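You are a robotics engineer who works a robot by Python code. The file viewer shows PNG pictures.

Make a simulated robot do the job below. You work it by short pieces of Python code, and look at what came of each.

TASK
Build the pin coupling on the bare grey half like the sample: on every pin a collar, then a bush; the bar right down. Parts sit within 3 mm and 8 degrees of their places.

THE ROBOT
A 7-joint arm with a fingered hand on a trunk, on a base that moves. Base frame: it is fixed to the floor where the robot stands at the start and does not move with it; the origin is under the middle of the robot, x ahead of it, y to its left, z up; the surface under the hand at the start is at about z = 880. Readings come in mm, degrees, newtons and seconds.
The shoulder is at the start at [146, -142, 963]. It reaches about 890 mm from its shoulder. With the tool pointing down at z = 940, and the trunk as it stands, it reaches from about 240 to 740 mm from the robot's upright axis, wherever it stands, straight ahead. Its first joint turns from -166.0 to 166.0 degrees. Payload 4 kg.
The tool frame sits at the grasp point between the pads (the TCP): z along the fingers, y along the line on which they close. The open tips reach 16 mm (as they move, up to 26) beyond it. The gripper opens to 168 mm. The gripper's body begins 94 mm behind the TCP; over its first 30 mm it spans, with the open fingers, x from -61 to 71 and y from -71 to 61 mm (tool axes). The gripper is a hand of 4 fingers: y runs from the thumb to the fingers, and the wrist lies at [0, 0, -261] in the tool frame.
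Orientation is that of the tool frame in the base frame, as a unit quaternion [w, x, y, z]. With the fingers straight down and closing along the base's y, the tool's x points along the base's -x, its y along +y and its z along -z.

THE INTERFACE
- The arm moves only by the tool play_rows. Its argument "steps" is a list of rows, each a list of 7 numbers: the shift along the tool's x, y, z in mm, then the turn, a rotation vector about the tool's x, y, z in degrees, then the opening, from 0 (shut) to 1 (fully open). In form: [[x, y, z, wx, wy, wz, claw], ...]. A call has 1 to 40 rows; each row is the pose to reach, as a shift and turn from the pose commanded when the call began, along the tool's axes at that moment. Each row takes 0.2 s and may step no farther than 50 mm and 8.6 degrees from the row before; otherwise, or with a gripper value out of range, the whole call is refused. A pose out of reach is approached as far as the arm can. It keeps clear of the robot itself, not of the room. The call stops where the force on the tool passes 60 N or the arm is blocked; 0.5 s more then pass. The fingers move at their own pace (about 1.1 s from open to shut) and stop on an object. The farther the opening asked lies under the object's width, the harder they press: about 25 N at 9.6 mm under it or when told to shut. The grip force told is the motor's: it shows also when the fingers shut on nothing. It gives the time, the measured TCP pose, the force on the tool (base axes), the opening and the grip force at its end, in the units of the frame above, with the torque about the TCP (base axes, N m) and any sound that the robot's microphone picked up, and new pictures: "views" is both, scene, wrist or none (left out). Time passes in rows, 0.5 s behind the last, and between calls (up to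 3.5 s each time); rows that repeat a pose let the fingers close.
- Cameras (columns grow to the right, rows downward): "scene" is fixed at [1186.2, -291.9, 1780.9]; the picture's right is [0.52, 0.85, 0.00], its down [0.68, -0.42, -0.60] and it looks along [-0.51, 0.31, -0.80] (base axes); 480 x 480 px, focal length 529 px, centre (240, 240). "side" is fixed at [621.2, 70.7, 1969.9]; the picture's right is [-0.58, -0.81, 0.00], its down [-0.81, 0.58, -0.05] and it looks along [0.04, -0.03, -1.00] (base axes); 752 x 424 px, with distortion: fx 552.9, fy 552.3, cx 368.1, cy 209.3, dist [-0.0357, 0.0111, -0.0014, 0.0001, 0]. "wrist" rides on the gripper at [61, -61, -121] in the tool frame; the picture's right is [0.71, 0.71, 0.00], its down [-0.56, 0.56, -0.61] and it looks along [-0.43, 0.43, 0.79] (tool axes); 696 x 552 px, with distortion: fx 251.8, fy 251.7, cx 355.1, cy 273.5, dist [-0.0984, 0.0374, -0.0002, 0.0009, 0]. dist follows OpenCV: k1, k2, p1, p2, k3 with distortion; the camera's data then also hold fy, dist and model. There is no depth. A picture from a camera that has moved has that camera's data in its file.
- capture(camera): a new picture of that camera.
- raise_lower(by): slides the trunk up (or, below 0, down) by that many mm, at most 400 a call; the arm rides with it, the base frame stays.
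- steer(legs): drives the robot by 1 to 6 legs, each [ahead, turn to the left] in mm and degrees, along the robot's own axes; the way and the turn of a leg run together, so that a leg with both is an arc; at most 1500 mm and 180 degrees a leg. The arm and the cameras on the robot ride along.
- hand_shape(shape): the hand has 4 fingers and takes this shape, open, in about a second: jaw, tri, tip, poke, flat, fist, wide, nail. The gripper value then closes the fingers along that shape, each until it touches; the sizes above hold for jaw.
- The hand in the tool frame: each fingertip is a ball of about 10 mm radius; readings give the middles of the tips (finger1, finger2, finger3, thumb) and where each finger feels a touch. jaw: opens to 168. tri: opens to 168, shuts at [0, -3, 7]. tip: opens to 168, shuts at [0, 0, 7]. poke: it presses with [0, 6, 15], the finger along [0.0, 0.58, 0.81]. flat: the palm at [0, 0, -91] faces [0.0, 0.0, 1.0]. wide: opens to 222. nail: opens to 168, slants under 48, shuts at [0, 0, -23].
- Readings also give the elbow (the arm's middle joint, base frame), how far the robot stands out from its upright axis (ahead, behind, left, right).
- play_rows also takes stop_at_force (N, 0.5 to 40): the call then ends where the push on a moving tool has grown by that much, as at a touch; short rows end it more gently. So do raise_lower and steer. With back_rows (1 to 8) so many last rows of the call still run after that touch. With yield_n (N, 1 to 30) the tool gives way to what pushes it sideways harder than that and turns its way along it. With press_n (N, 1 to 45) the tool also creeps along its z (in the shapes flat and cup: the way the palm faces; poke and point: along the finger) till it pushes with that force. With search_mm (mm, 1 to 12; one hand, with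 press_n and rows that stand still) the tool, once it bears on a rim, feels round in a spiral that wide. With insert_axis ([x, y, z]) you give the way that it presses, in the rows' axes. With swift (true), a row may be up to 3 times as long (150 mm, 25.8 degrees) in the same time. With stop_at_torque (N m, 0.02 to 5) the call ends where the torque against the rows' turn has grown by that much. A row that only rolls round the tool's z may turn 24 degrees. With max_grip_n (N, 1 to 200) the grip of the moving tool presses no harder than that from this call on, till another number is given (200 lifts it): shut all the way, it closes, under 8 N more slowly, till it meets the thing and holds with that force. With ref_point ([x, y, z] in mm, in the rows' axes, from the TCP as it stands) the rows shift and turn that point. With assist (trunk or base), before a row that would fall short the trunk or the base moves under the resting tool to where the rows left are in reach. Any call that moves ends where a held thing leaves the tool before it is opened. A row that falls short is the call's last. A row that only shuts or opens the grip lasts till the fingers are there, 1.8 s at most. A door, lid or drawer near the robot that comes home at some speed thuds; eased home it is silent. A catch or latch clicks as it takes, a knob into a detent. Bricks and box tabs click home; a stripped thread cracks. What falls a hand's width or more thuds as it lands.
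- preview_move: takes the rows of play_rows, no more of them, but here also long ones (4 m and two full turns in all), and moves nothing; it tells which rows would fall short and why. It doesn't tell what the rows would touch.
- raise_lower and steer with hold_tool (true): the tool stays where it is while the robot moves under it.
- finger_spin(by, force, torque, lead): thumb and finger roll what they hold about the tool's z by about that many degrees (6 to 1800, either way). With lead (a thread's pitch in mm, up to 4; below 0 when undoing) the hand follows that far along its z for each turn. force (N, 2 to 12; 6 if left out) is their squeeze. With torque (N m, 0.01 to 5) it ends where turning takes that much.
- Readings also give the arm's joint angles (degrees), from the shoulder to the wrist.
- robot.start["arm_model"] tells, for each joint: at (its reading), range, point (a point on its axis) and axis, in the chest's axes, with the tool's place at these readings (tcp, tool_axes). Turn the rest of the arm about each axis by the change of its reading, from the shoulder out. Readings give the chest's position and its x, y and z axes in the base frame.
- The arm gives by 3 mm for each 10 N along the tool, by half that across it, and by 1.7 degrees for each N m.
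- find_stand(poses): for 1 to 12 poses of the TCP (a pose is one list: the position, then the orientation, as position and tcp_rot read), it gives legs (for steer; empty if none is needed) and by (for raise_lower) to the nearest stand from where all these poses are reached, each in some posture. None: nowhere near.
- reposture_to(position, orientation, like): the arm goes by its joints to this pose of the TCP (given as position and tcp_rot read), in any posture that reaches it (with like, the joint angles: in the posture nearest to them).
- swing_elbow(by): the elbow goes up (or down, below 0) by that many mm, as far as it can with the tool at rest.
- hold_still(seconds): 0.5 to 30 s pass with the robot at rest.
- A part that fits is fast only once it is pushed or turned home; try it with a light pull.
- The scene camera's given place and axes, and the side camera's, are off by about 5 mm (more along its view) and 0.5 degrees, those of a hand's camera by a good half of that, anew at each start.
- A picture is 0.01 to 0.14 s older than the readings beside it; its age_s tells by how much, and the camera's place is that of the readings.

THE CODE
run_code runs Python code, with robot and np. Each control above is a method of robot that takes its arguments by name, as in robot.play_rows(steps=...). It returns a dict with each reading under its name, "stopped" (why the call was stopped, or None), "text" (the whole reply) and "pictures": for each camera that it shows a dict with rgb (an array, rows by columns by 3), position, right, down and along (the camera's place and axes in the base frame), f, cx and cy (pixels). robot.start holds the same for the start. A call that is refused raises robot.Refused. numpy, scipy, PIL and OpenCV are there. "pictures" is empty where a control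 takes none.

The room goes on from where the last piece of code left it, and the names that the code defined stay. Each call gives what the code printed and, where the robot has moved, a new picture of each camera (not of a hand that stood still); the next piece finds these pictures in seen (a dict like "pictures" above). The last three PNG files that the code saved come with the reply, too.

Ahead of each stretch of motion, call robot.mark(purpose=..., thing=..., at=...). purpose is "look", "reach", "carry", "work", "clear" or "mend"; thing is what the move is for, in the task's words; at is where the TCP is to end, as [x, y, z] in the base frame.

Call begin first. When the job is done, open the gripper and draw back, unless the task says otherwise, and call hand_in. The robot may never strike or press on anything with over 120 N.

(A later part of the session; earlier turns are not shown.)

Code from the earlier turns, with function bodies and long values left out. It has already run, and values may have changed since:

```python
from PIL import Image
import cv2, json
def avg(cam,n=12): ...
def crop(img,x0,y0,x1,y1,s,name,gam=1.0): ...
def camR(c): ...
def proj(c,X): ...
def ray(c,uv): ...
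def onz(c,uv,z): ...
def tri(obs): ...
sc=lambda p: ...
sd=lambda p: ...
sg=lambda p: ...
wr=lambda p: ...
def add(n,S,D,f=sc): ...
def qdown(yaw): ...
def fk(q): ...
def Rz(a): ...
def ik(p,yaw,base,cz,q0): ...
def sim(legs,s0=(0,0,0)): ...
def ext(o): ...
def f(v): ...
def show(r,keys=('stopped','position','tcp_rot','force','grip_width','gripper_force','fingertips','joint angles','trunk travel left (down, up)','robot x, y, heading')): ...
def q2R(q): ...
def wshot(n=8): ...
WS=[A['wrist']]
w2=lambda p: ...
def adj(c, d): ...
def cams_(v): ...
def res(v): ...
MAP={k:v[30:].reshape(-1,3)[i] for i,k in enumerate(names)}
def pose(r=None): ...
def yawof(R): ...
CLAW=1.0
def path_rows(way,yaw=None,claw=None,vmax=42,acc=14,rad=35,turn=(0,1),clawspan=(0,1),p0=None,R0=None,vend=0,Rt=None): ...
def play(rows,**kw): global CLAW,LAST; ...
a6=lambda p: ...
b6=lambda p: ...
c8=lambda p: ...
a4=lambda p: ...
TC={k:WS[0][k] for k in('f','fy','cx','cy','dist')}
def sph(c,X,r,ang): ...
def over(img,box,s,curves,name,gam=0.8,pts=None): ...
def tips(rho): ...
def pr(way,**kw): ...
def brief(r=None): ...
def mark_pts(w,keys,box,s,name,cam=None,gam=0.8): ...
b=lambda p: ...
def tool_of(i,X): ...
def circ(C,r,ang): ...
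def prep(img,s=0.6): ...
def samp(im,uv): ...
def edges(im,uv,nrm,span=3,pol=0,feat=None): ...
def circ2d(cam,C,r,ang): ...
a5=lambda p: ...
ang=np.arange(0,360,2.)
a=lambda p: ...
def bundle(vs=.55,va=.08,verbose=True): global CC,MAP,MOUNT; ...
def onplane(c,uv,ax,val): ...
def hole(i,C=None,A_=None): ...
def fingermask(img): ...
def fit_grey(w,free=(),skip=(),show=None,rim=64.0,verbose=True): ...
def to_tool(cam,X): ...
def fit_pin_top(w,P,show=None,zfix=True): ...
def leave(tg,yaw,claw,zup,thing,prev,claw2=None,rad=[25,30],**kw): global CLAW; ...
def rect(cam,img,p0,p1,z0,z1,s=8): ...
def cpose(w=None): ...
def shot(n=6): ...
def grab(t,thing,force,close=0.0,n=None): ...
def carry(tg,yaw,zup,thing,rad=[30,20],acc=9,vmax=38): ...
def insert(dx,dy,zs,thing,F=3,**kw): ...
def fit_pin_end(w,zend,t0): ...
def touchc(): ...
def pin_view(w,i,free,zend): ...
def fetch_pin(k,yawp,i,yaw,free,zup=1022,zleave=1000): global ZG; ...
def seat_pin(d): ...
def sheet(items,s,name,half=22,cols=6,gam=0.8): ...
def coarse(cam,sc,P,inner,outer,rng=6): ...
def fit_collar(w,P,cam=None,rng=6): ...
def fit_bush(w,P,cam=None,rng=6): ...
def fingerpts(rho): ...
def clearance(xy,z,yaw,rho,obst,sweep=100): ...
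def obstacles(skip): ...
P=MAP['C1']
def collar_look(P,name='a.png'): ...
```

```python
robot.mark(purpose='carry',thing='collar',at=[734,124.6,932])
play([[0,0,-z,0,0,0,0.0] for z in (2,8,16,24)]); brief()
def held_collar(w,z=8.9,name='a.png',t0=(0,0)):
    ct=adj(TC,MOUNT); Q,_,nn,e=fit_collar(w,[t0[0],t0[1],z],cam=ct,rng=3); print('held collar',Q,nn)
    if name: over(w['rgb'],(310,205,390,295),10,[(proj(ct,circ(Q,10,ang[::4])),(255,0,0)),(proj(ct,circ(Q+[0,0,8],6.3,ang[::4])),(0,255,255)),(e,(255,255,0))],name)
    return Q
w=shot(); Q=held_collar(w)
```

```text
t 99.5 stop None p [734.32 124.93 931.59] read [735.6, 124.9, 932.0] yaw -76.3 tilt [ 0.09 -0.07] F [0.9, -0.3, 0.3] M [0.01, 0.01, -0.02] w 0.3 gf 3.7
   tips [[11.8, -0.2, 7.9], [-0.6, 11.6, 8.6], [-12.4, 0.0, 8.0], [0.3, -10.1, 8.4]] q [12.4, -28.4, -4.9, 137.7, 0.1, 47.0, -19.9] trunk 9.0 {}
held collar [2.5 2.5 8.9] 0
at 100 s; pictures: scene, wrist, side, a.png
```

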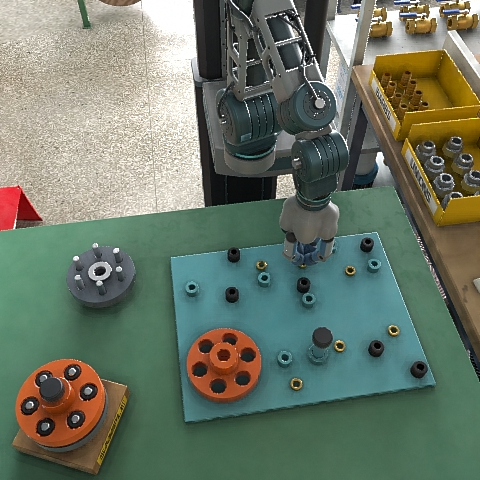

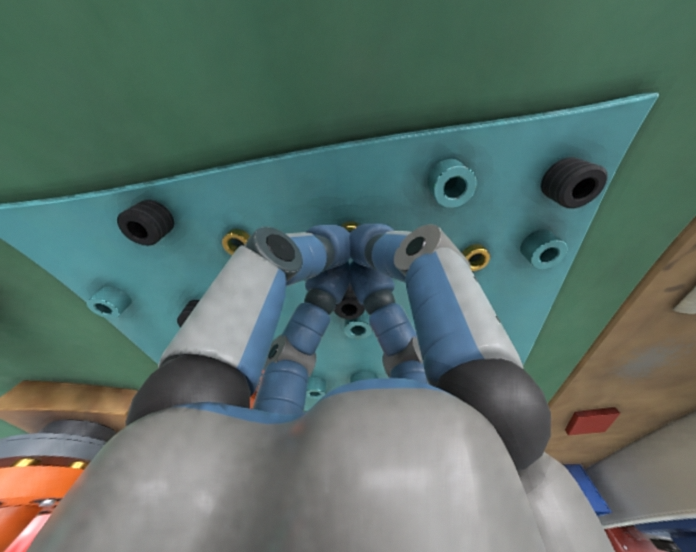

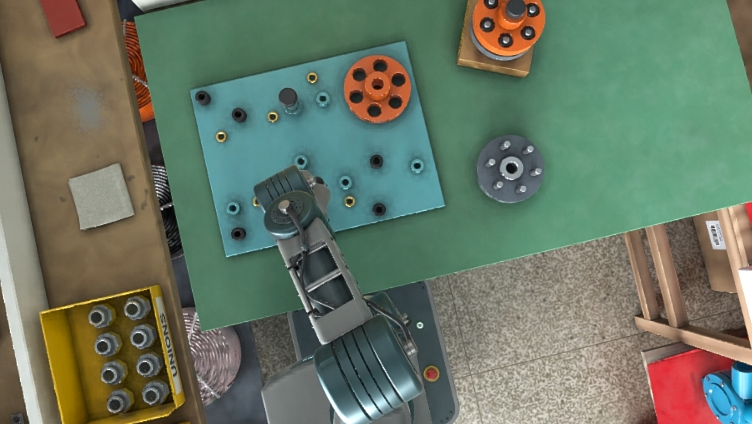

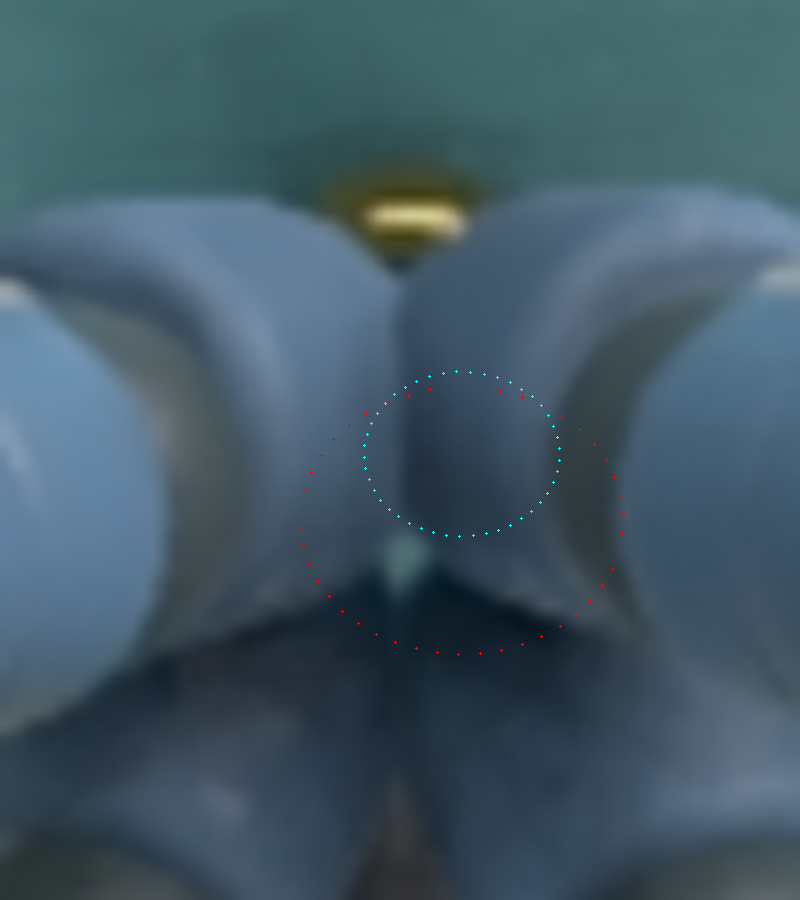

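```python
robot.mark(purpose='mend',thing='collar',at=[734.5,124.6,958])
play([[0,0,-z,0,0,0,c_] for z,c_ in ((8,.1),(20,.3),(26,.5))]); brief()
LAST=robot.hand_shape(shape='nail'); CLAW=1.0; brief()
w=shot(); Q,cam,nn,e=fit_collar(w,P); print(Q-P,nn,to_tool(cam,Q))
play([[0,0,0,0,0,0,0.18]]); brief()
w=shot(); crop(w['rgb'],180,130,520,420,4,'a.png'); sc_=avg('scene',4); crop(sc_['rgb'],220,160,400,320,7,'b.png')
```

```text
t 100.7 stop None p [735.01 123.91 957.11] read [735.6, 123.4, 957.1] yaw -76.2 tilt [ 0.15 -0.02] F [0.7, 0.3, 0.2] M [-0.04, -0.01, -0.03] w 77.6 gf 0.1
   tips [[49.2, 0.0, 7.4], [0.0, 49.1, 6.8], [-49.0, 0.1, 7.0], [-0.2, -50.4, 6.5]] q [12.5, -28.4, -8.4, 135.1, 0.1, 53.1, -20.0] trunk 9.0 {}
t 101.6 stop None p [734.84 124.07 956.95] read [735.4, 123.6, 957.0] yaw -76.2 tilt [ 0.11 -0.06] F [-0.3, 0.7, 0.2] M [0.0, -0.02, 0.01] w 167.3 gf 0.0
   tips [[116.8, 0.0, -7.3], [0.3, 91.7, 6.5], [-117.6, 0.0, -6.4], [0.2, -93.1, 7.0]] q [12.5, -28.4, -8.4, 135.1, 0.1, 53.1, -20.0] trunk 9.0 {}
[0.21 0.52 0.  ] 33 [ 0.4   0.53 58.05]
t 104.8 stop None p [734.89 124.07 956.95] read [735.5, 123.6, 957.0] yaw -76.2 tilt [ 0.11 -0.06] F [0.3, -0.3, -0.2] M [0.03, -0.01, 0.03] w 31.5 gf 0.0
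   tips [[123.8, -0.2, -12.8], [-0.6, 24.9, -23.7], [-124.3, 0.4, -13.1], [-0.5, -24.7, -24.2]] q [12.5, -28.4, -8.4, 135.1, 0.1, 53.1, -20.0] trunk 9.0 {'mean force': [0.06, 0.07, -0.01]}
at 105 s; pictures: scene, wrist, side, a.png, b.png
```

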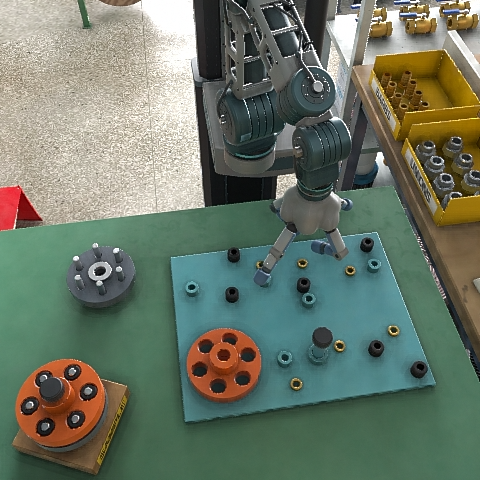

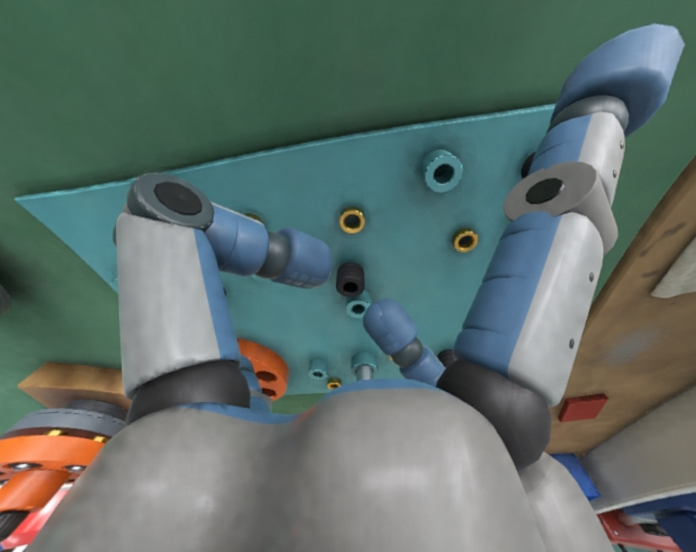

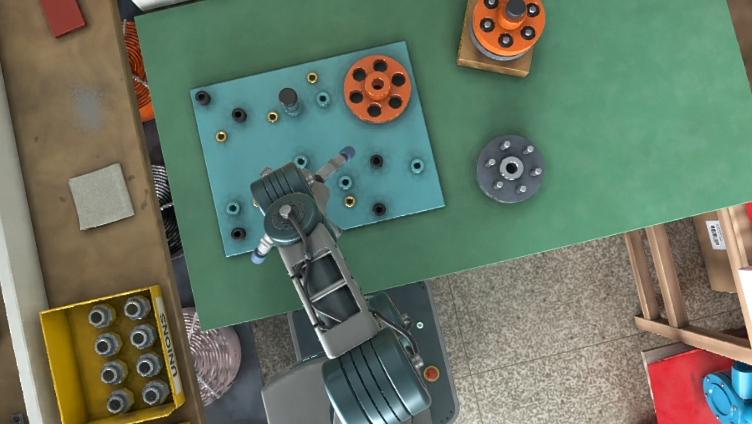

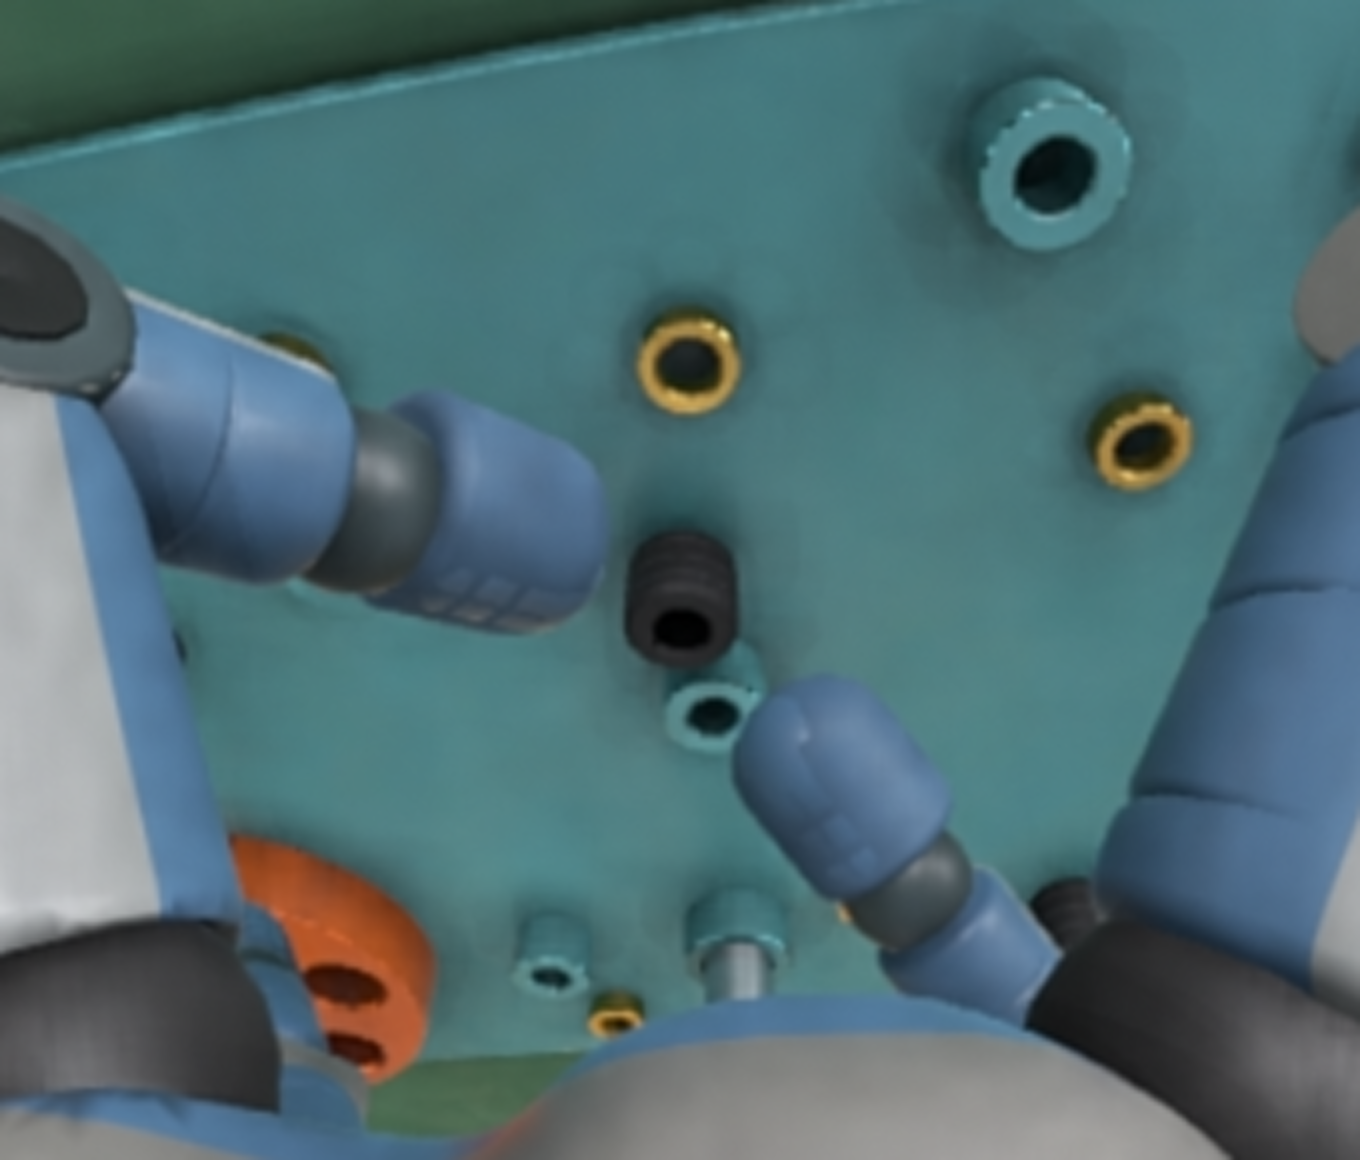

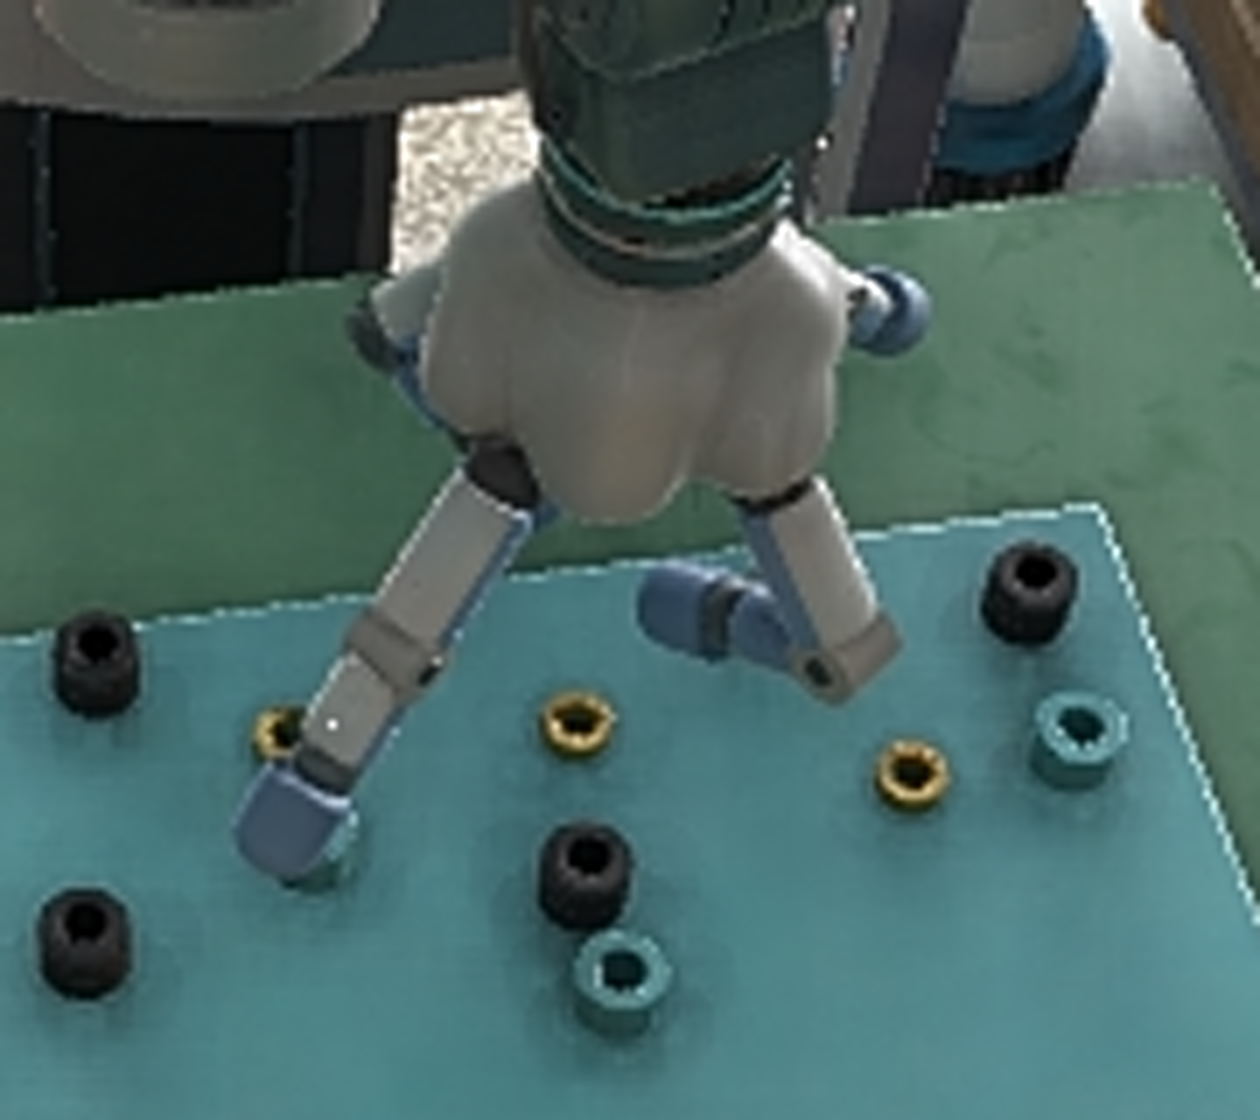

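```python
Q,cam,nn,e=fit_collar(w,P); t=to_tool(cam,Q); print(t)
robot.mark(purpose='reach',thing='collar',at=[735,124.5,877])
play([[float(t[0]*f),float(t[1]*f),z,0,0,0,CLAW] for f,z in ((.4,10),(.8,32),(1,54),(1,64))]); brief()
play([[0,0,0,0,0,0,CLAW]]*6,press_n=3); brief()
w=shot(); crop(w['rgb'],220,180,480,420,5,'a.png'); sc_=avg('scene',4); crop(sc_['rgb'],220,190,400,330,7,'b.png')
```

```text
[ 0.39  0.51 58.05]
t 106.0 stop None p [735.33 125.29 893.09] read [736.0, 124.6, 894.3] yaw -76.2 tilt [ 0.08 -0.02] F [0.8, 0.1, 0.2] M [0.02, -0.04, 0.01] w 31.4 gf 0.0
   tips [[123.8, -0.2, -12.8], [-0.6, 24.9, -23.7], [-124.3, 0.4, -13.1], [-0.5, -24.7, -24.2]] q [12.0, -27.9, 1.7, 140.3, 0.0, 37.9, -20.1] trunk 9.0 {}
t 107.6 stop None p [734.83 124.51 887.82] read [735.1, 125.1, 888.2] yaw -76.2 tilt [ 0.04 -0.06] F [-0.5, -0.2, -0.1] M [-0.02, 0.02, 0.0] w 31.4 gf 0.1
   tips [[123.8, -0.2, -12.8], [-0.6, 24.9, -23.7], [-124.3, 0.4, -13.1], [-0.5, -24.7, -24.2]] q [12.0, -27.8, 2.6, 140.5, 0.0, 36.7, -20.1] trunk 9.0 {'mean force': [-0.19, -0.22, 0.12]}
at 108 s; pictures: scene, wrist, side, a.png, b.png
```

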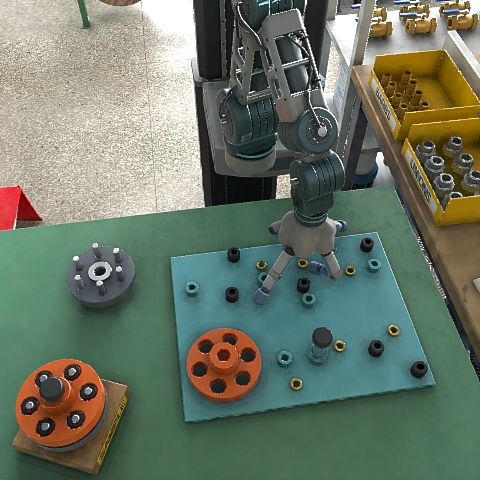

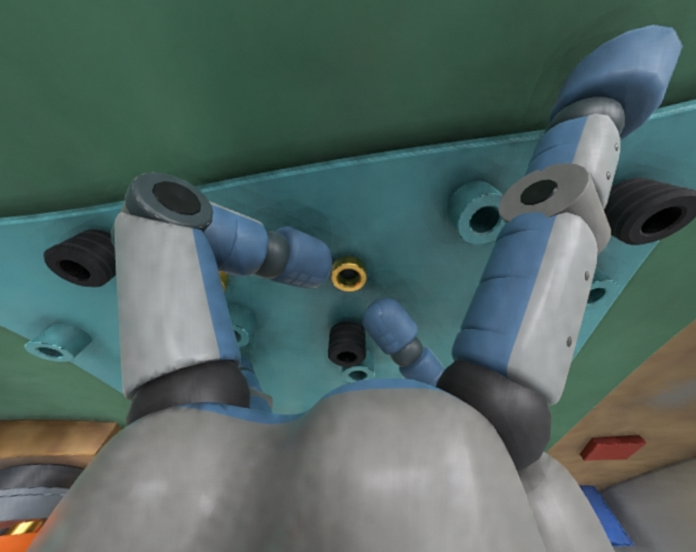

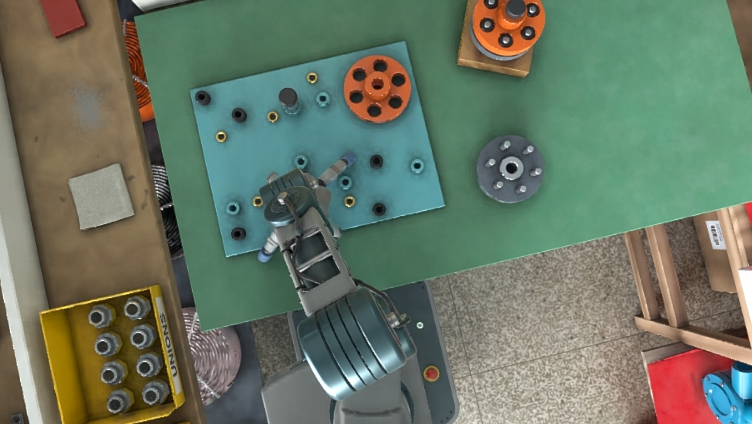

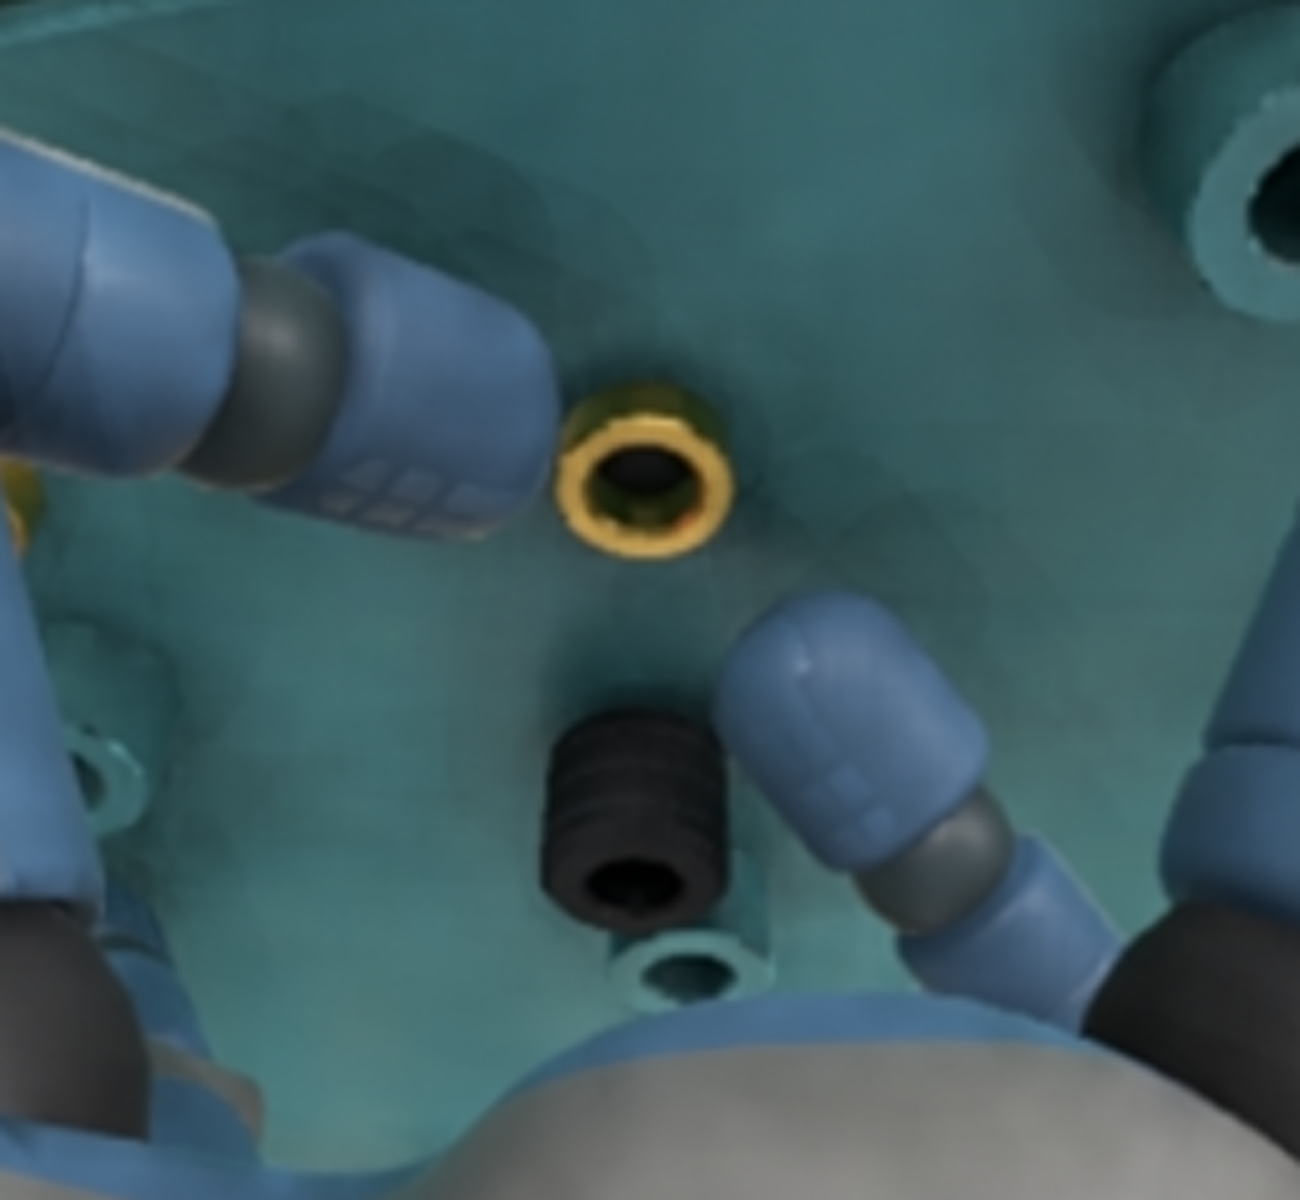

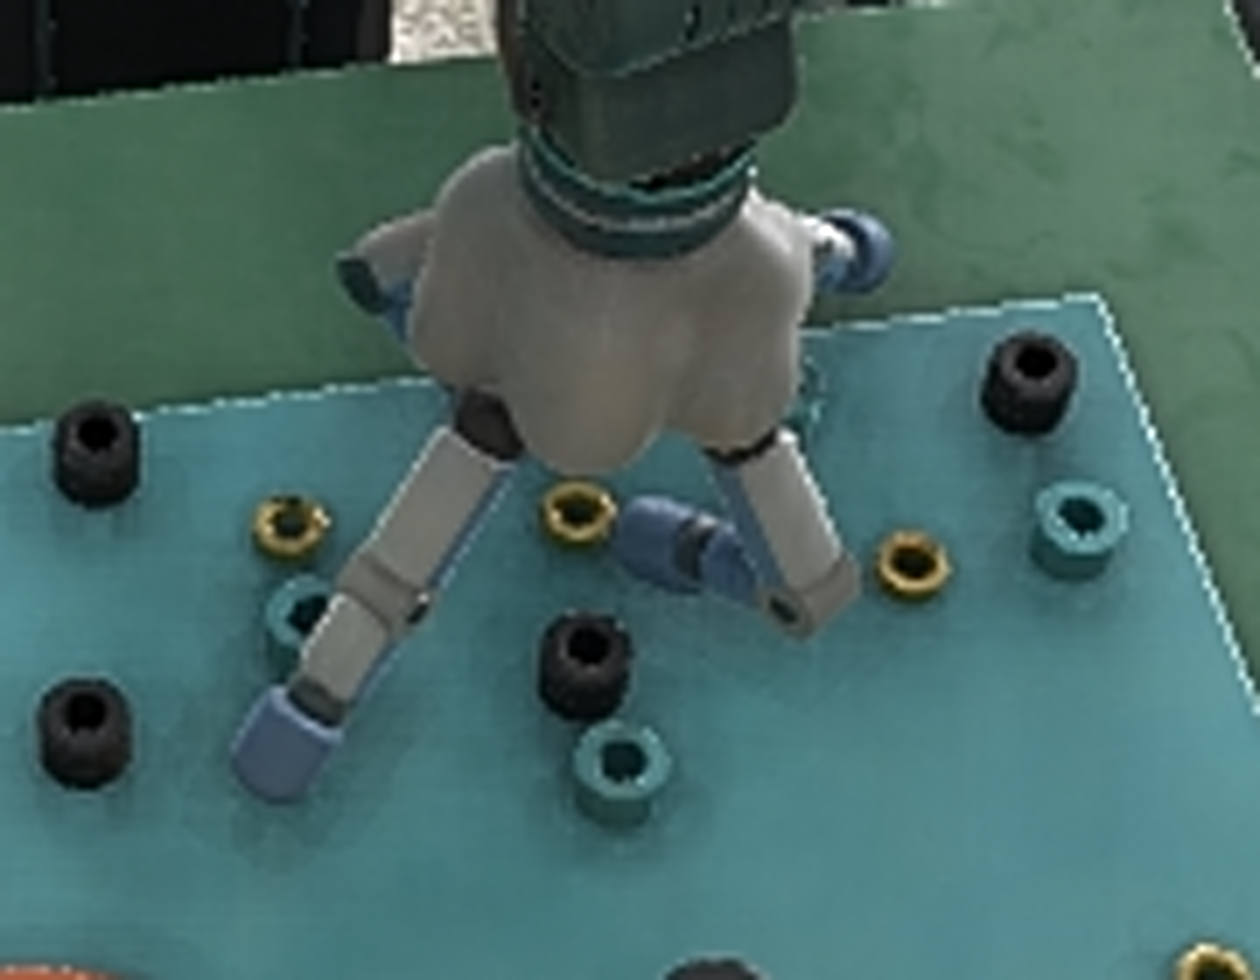

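```python
play([[0,0,0,0,0,0,CLAW]]*10,press_n=3); brief(); print(LAST['text'])
w=shot(); crop(w['rgb'],220,180,480,420,5,'a.png'); sc_=avg('scene',4); crop(sc_['rgb'],220,190,400,330,7,'b.png')
```

```text
t 109.8 stop None p [735.48 124.97 883.  ] read [735.9, 124.9, 883.1] yaw -76.2 tilt [ 0.22 -0.5 ] F [0.3, 0.3, 0.9] M [-0.17, -0.04, 0.01] w 31.4 gf 0.1
   tips [[123.8, -0.2, -12.8], [-0.6, 24.9, -23.7], [-125.1, 0.1, -13.4], [-0.5, -24.7, -24.2]] q [11.8, -27.9, 3.5, 141.0, 0.5, 35.2, -20.0] trunk 9.0 {'mean force': [-0.02, 0.25, 0.86], 'touch': [None, None, [-125.4, -0.2, -6.2], None]}
time: 109.8
position: [735.9, 124.9, 883.1]
tcp_rot: [0.004, 0.617, 0.787, -0.003]
force: [0.3, 0.3, 0.9]
mean force: [-0.02, 0.25, 0.86]
moment: [-0.17, -0.04, 0.01]
grip_width: 31.4
gripper_force: 0.1
shape: nail
fingertips: [[123.8, -0.2, -12.8], [-0.6, 24.9, -23.7], [-125.1, 0.1, -13.4], [-0.5, -24.7, -24.2]]
touch: [-, -, [-125.4, -0.2, -6.2], -]
joint angles: [11.8, -27.9, 3.5, 141.0, 0.5, 35.2, -20.0]
elbow: [538.9, 146.3, 1357.9]
joints allow a turn about the tool's z of: [220.0, -160.0]
trunk travel left (down, up): [-581.0, 9.0]
robot x, y, heading: [296.0, 267.5, -22.2]
stands out: [551.0, 255.0, 267.0, 267.0]
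chest position: [294.3, 267.8, 1097.1]
chest axes: [[0.9265, -0.3764, 0.0001], [0.3764, 0.9265, -0.0002], [0.0, 0.0002, 1.0]]
at 110 s; pictures: scene, wrist, side, a.png, b.png
```

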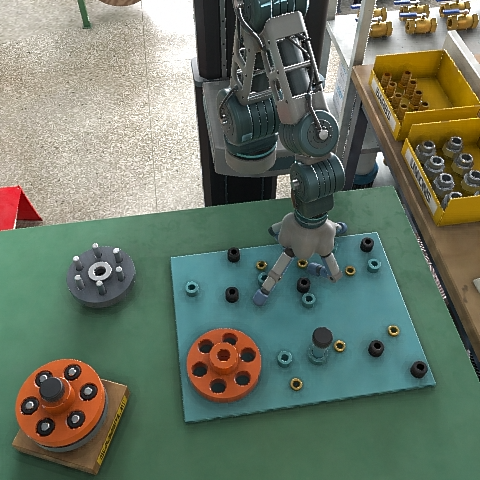

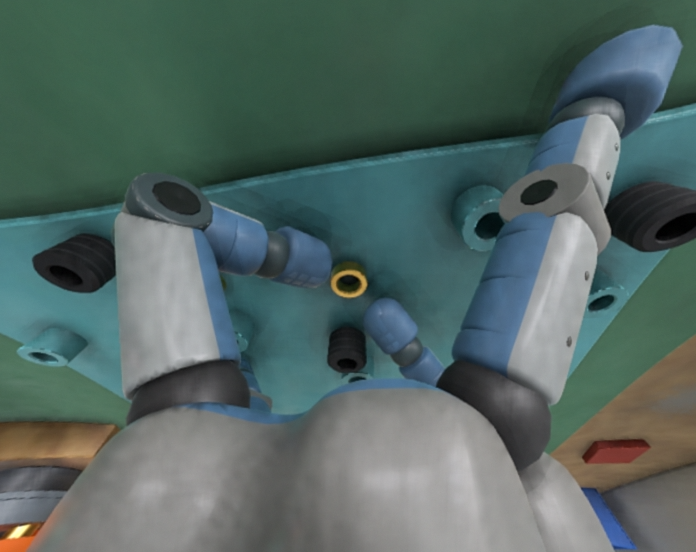

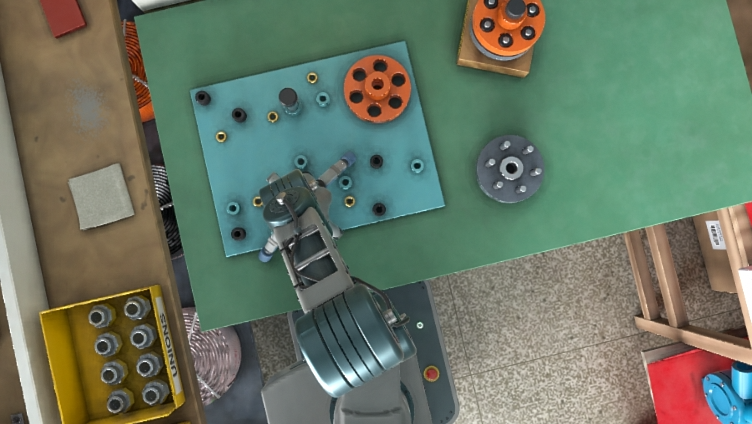

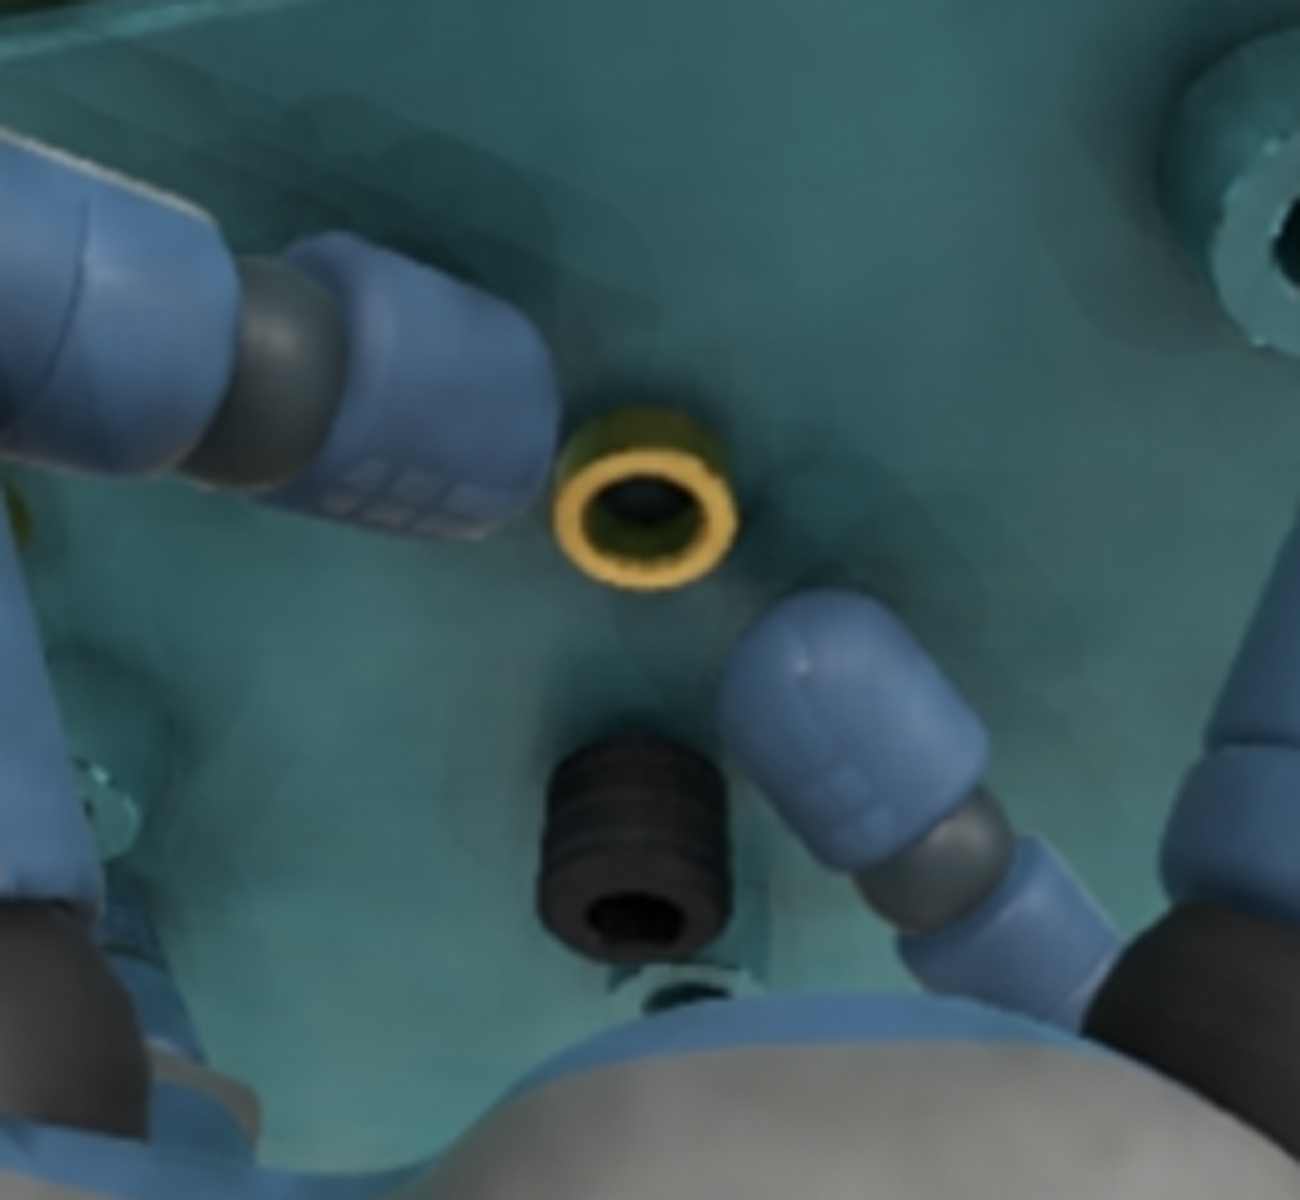

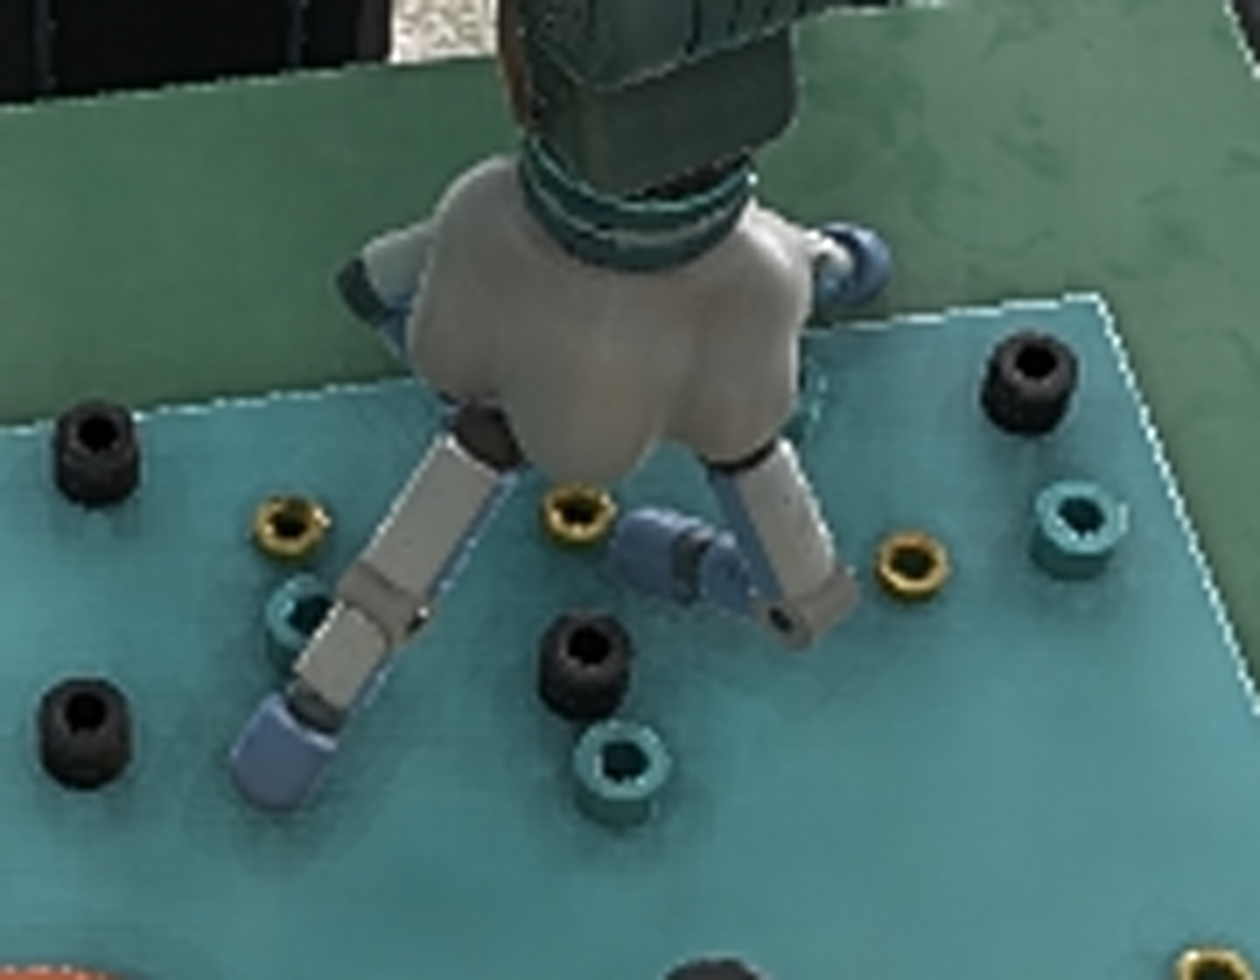

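```python
play([[0,0,0,0,0,0,CLAW]]*10,press_n=4); brief()
w=shot(); crop(w['rgb'],220,180,480,420,5,'a.png')
```

```text
t 112.0 stop None p [734.93 125.51 881.16] read [734.8, 125.4, 881.3] yaw -76.2 tilt [ 0.3 -0.7] F [-0.9, 1.3, 3.6] M [-0.4, -0.09, 0.01] w 31.4 gf 0.1
   tips [[123.8, -0.2, -12.8], [-0.6, 24.9, -23.7], [-125.1, 0.1, -13.4], [-0.5, -24.7, -24.2]] q [11.5, -28.1, 3.5, 141.4, 0.9, 34.7, -19.8] trunk 9.0 {'mean force': [-0.21, 0.1, 3.19], 'touch': [None, None, [-124.8, 0.5, -6.2], None]}
at 112 s; pictures: scene, wrist, side, a.png
```

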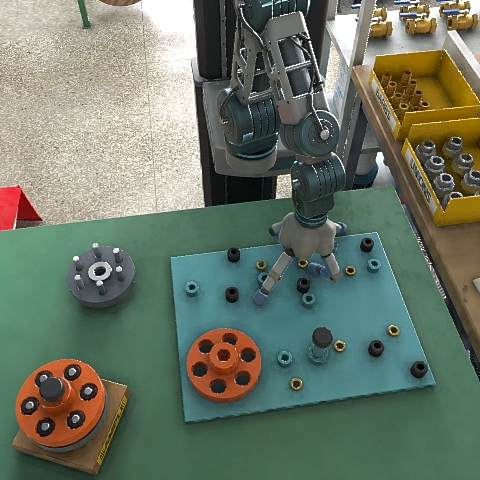

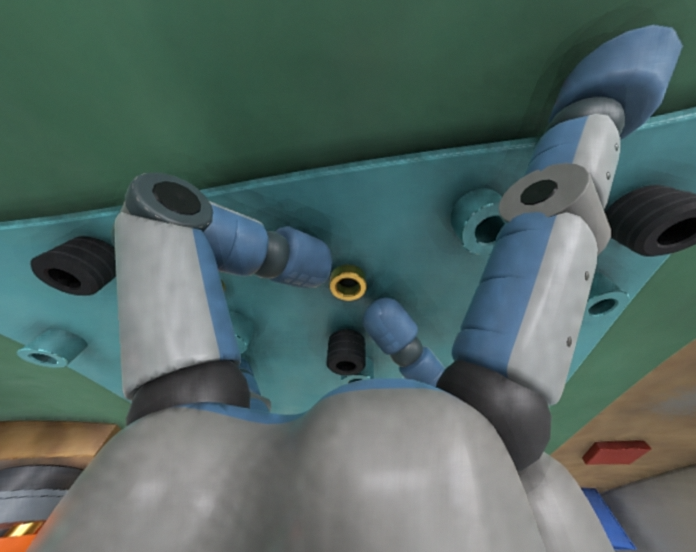

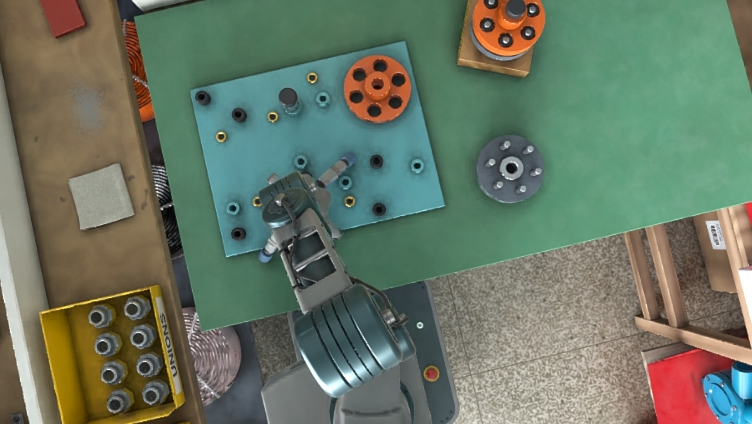

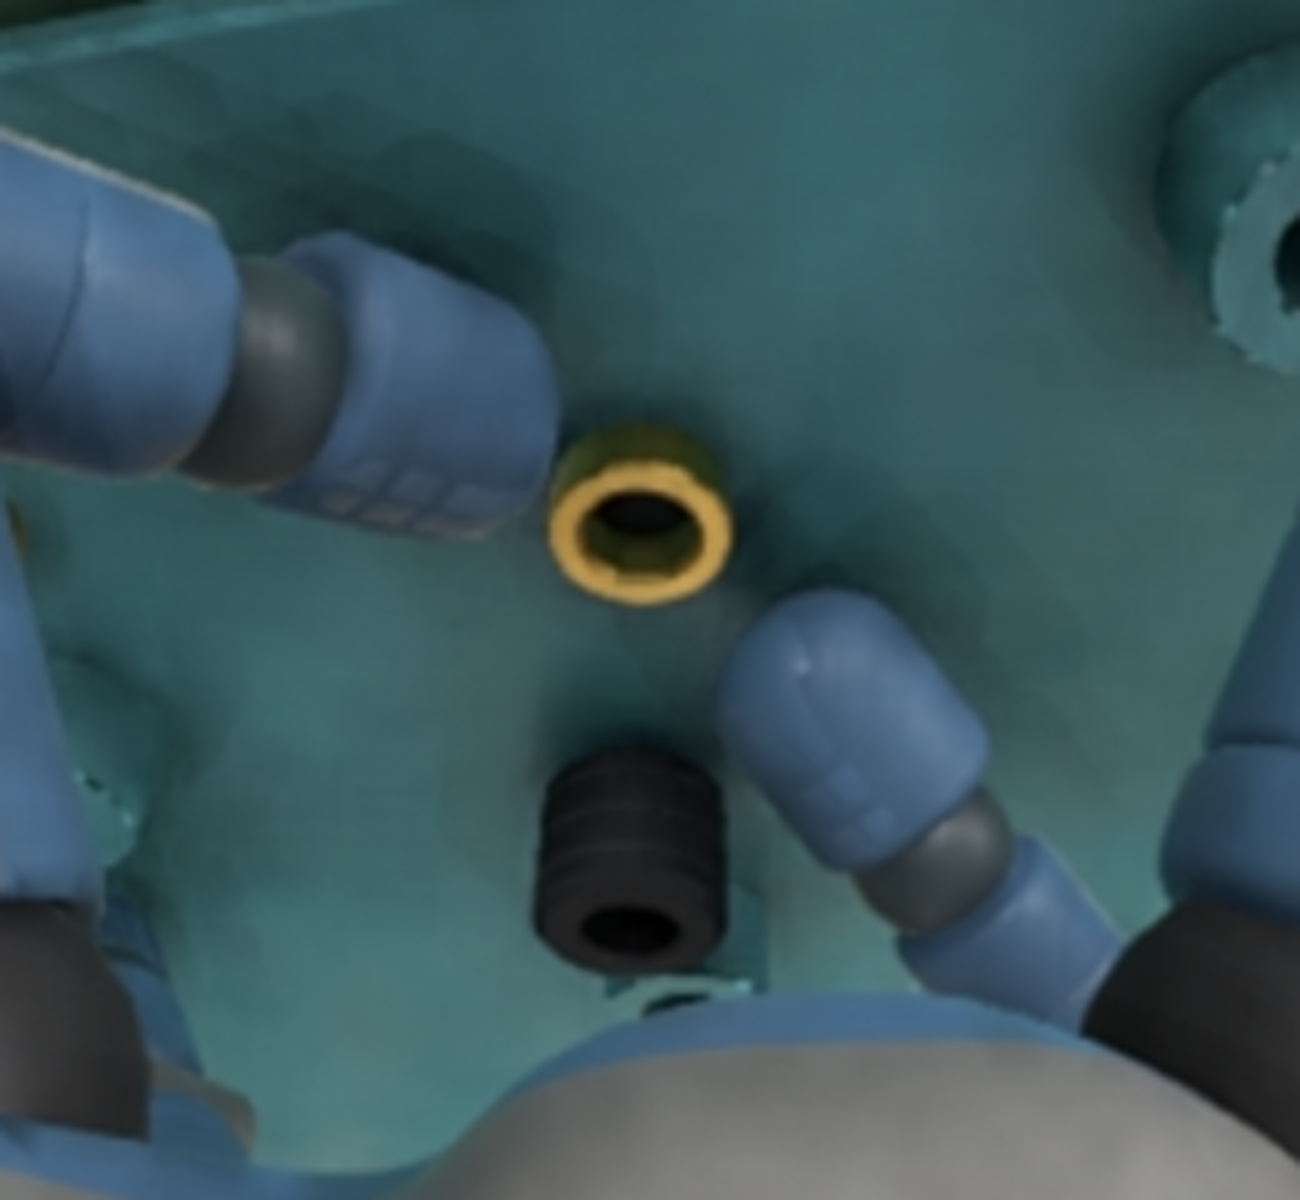

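```python
w=WS[-1]
crop(w['rgb'],255,210,440,380,8,'a.png',0.6)
# tray's front edge, rectified as a vertical face
def face(w,p0,p1,z0,z1,s=10): return rect(adj(w,MOUNT),w['rgb'],np.array(p0),np.array(p1),z0,z1,s)
T0_,T1_,T3_=MAP['T0'][:2],MAP['T1'][:2],MAP['T3'][:2]
ims=[face(WS[14],T0_+(T3_-T0_)*0.0,T0_+(T3_-T0_)*.3,865,905)[:,:1000],face(WS[16],T0_,T0_+(T3_-T0_)*.3,865,905)[:,:1000],face(WS[20],T0_,T0_+(T3_-T0_)*.3,865,905)[:,:1000]]
im=np.clip(255*(np.clip(np.vstack(ims),0,255)/255)**.6,0,255).astype(np.uint8).copy()
for k in range(3):
    for z in range(870,905,5): cv2.line(im,(0,k*400+(905-z)*10),(25,k*400+(905-z)*10),(255,0,0),1); cv2.putText(im,str(z),(28,k*400+(905-z)*10+4),0,0.4,(255,0,0),1)
Image.fromarray(im).save('b.png')
crop(w['rgb'],500,10,696,230,5,'c.png',0.6)
```

```text
at 112 s; pictures: a.png, b.png, c.png
```

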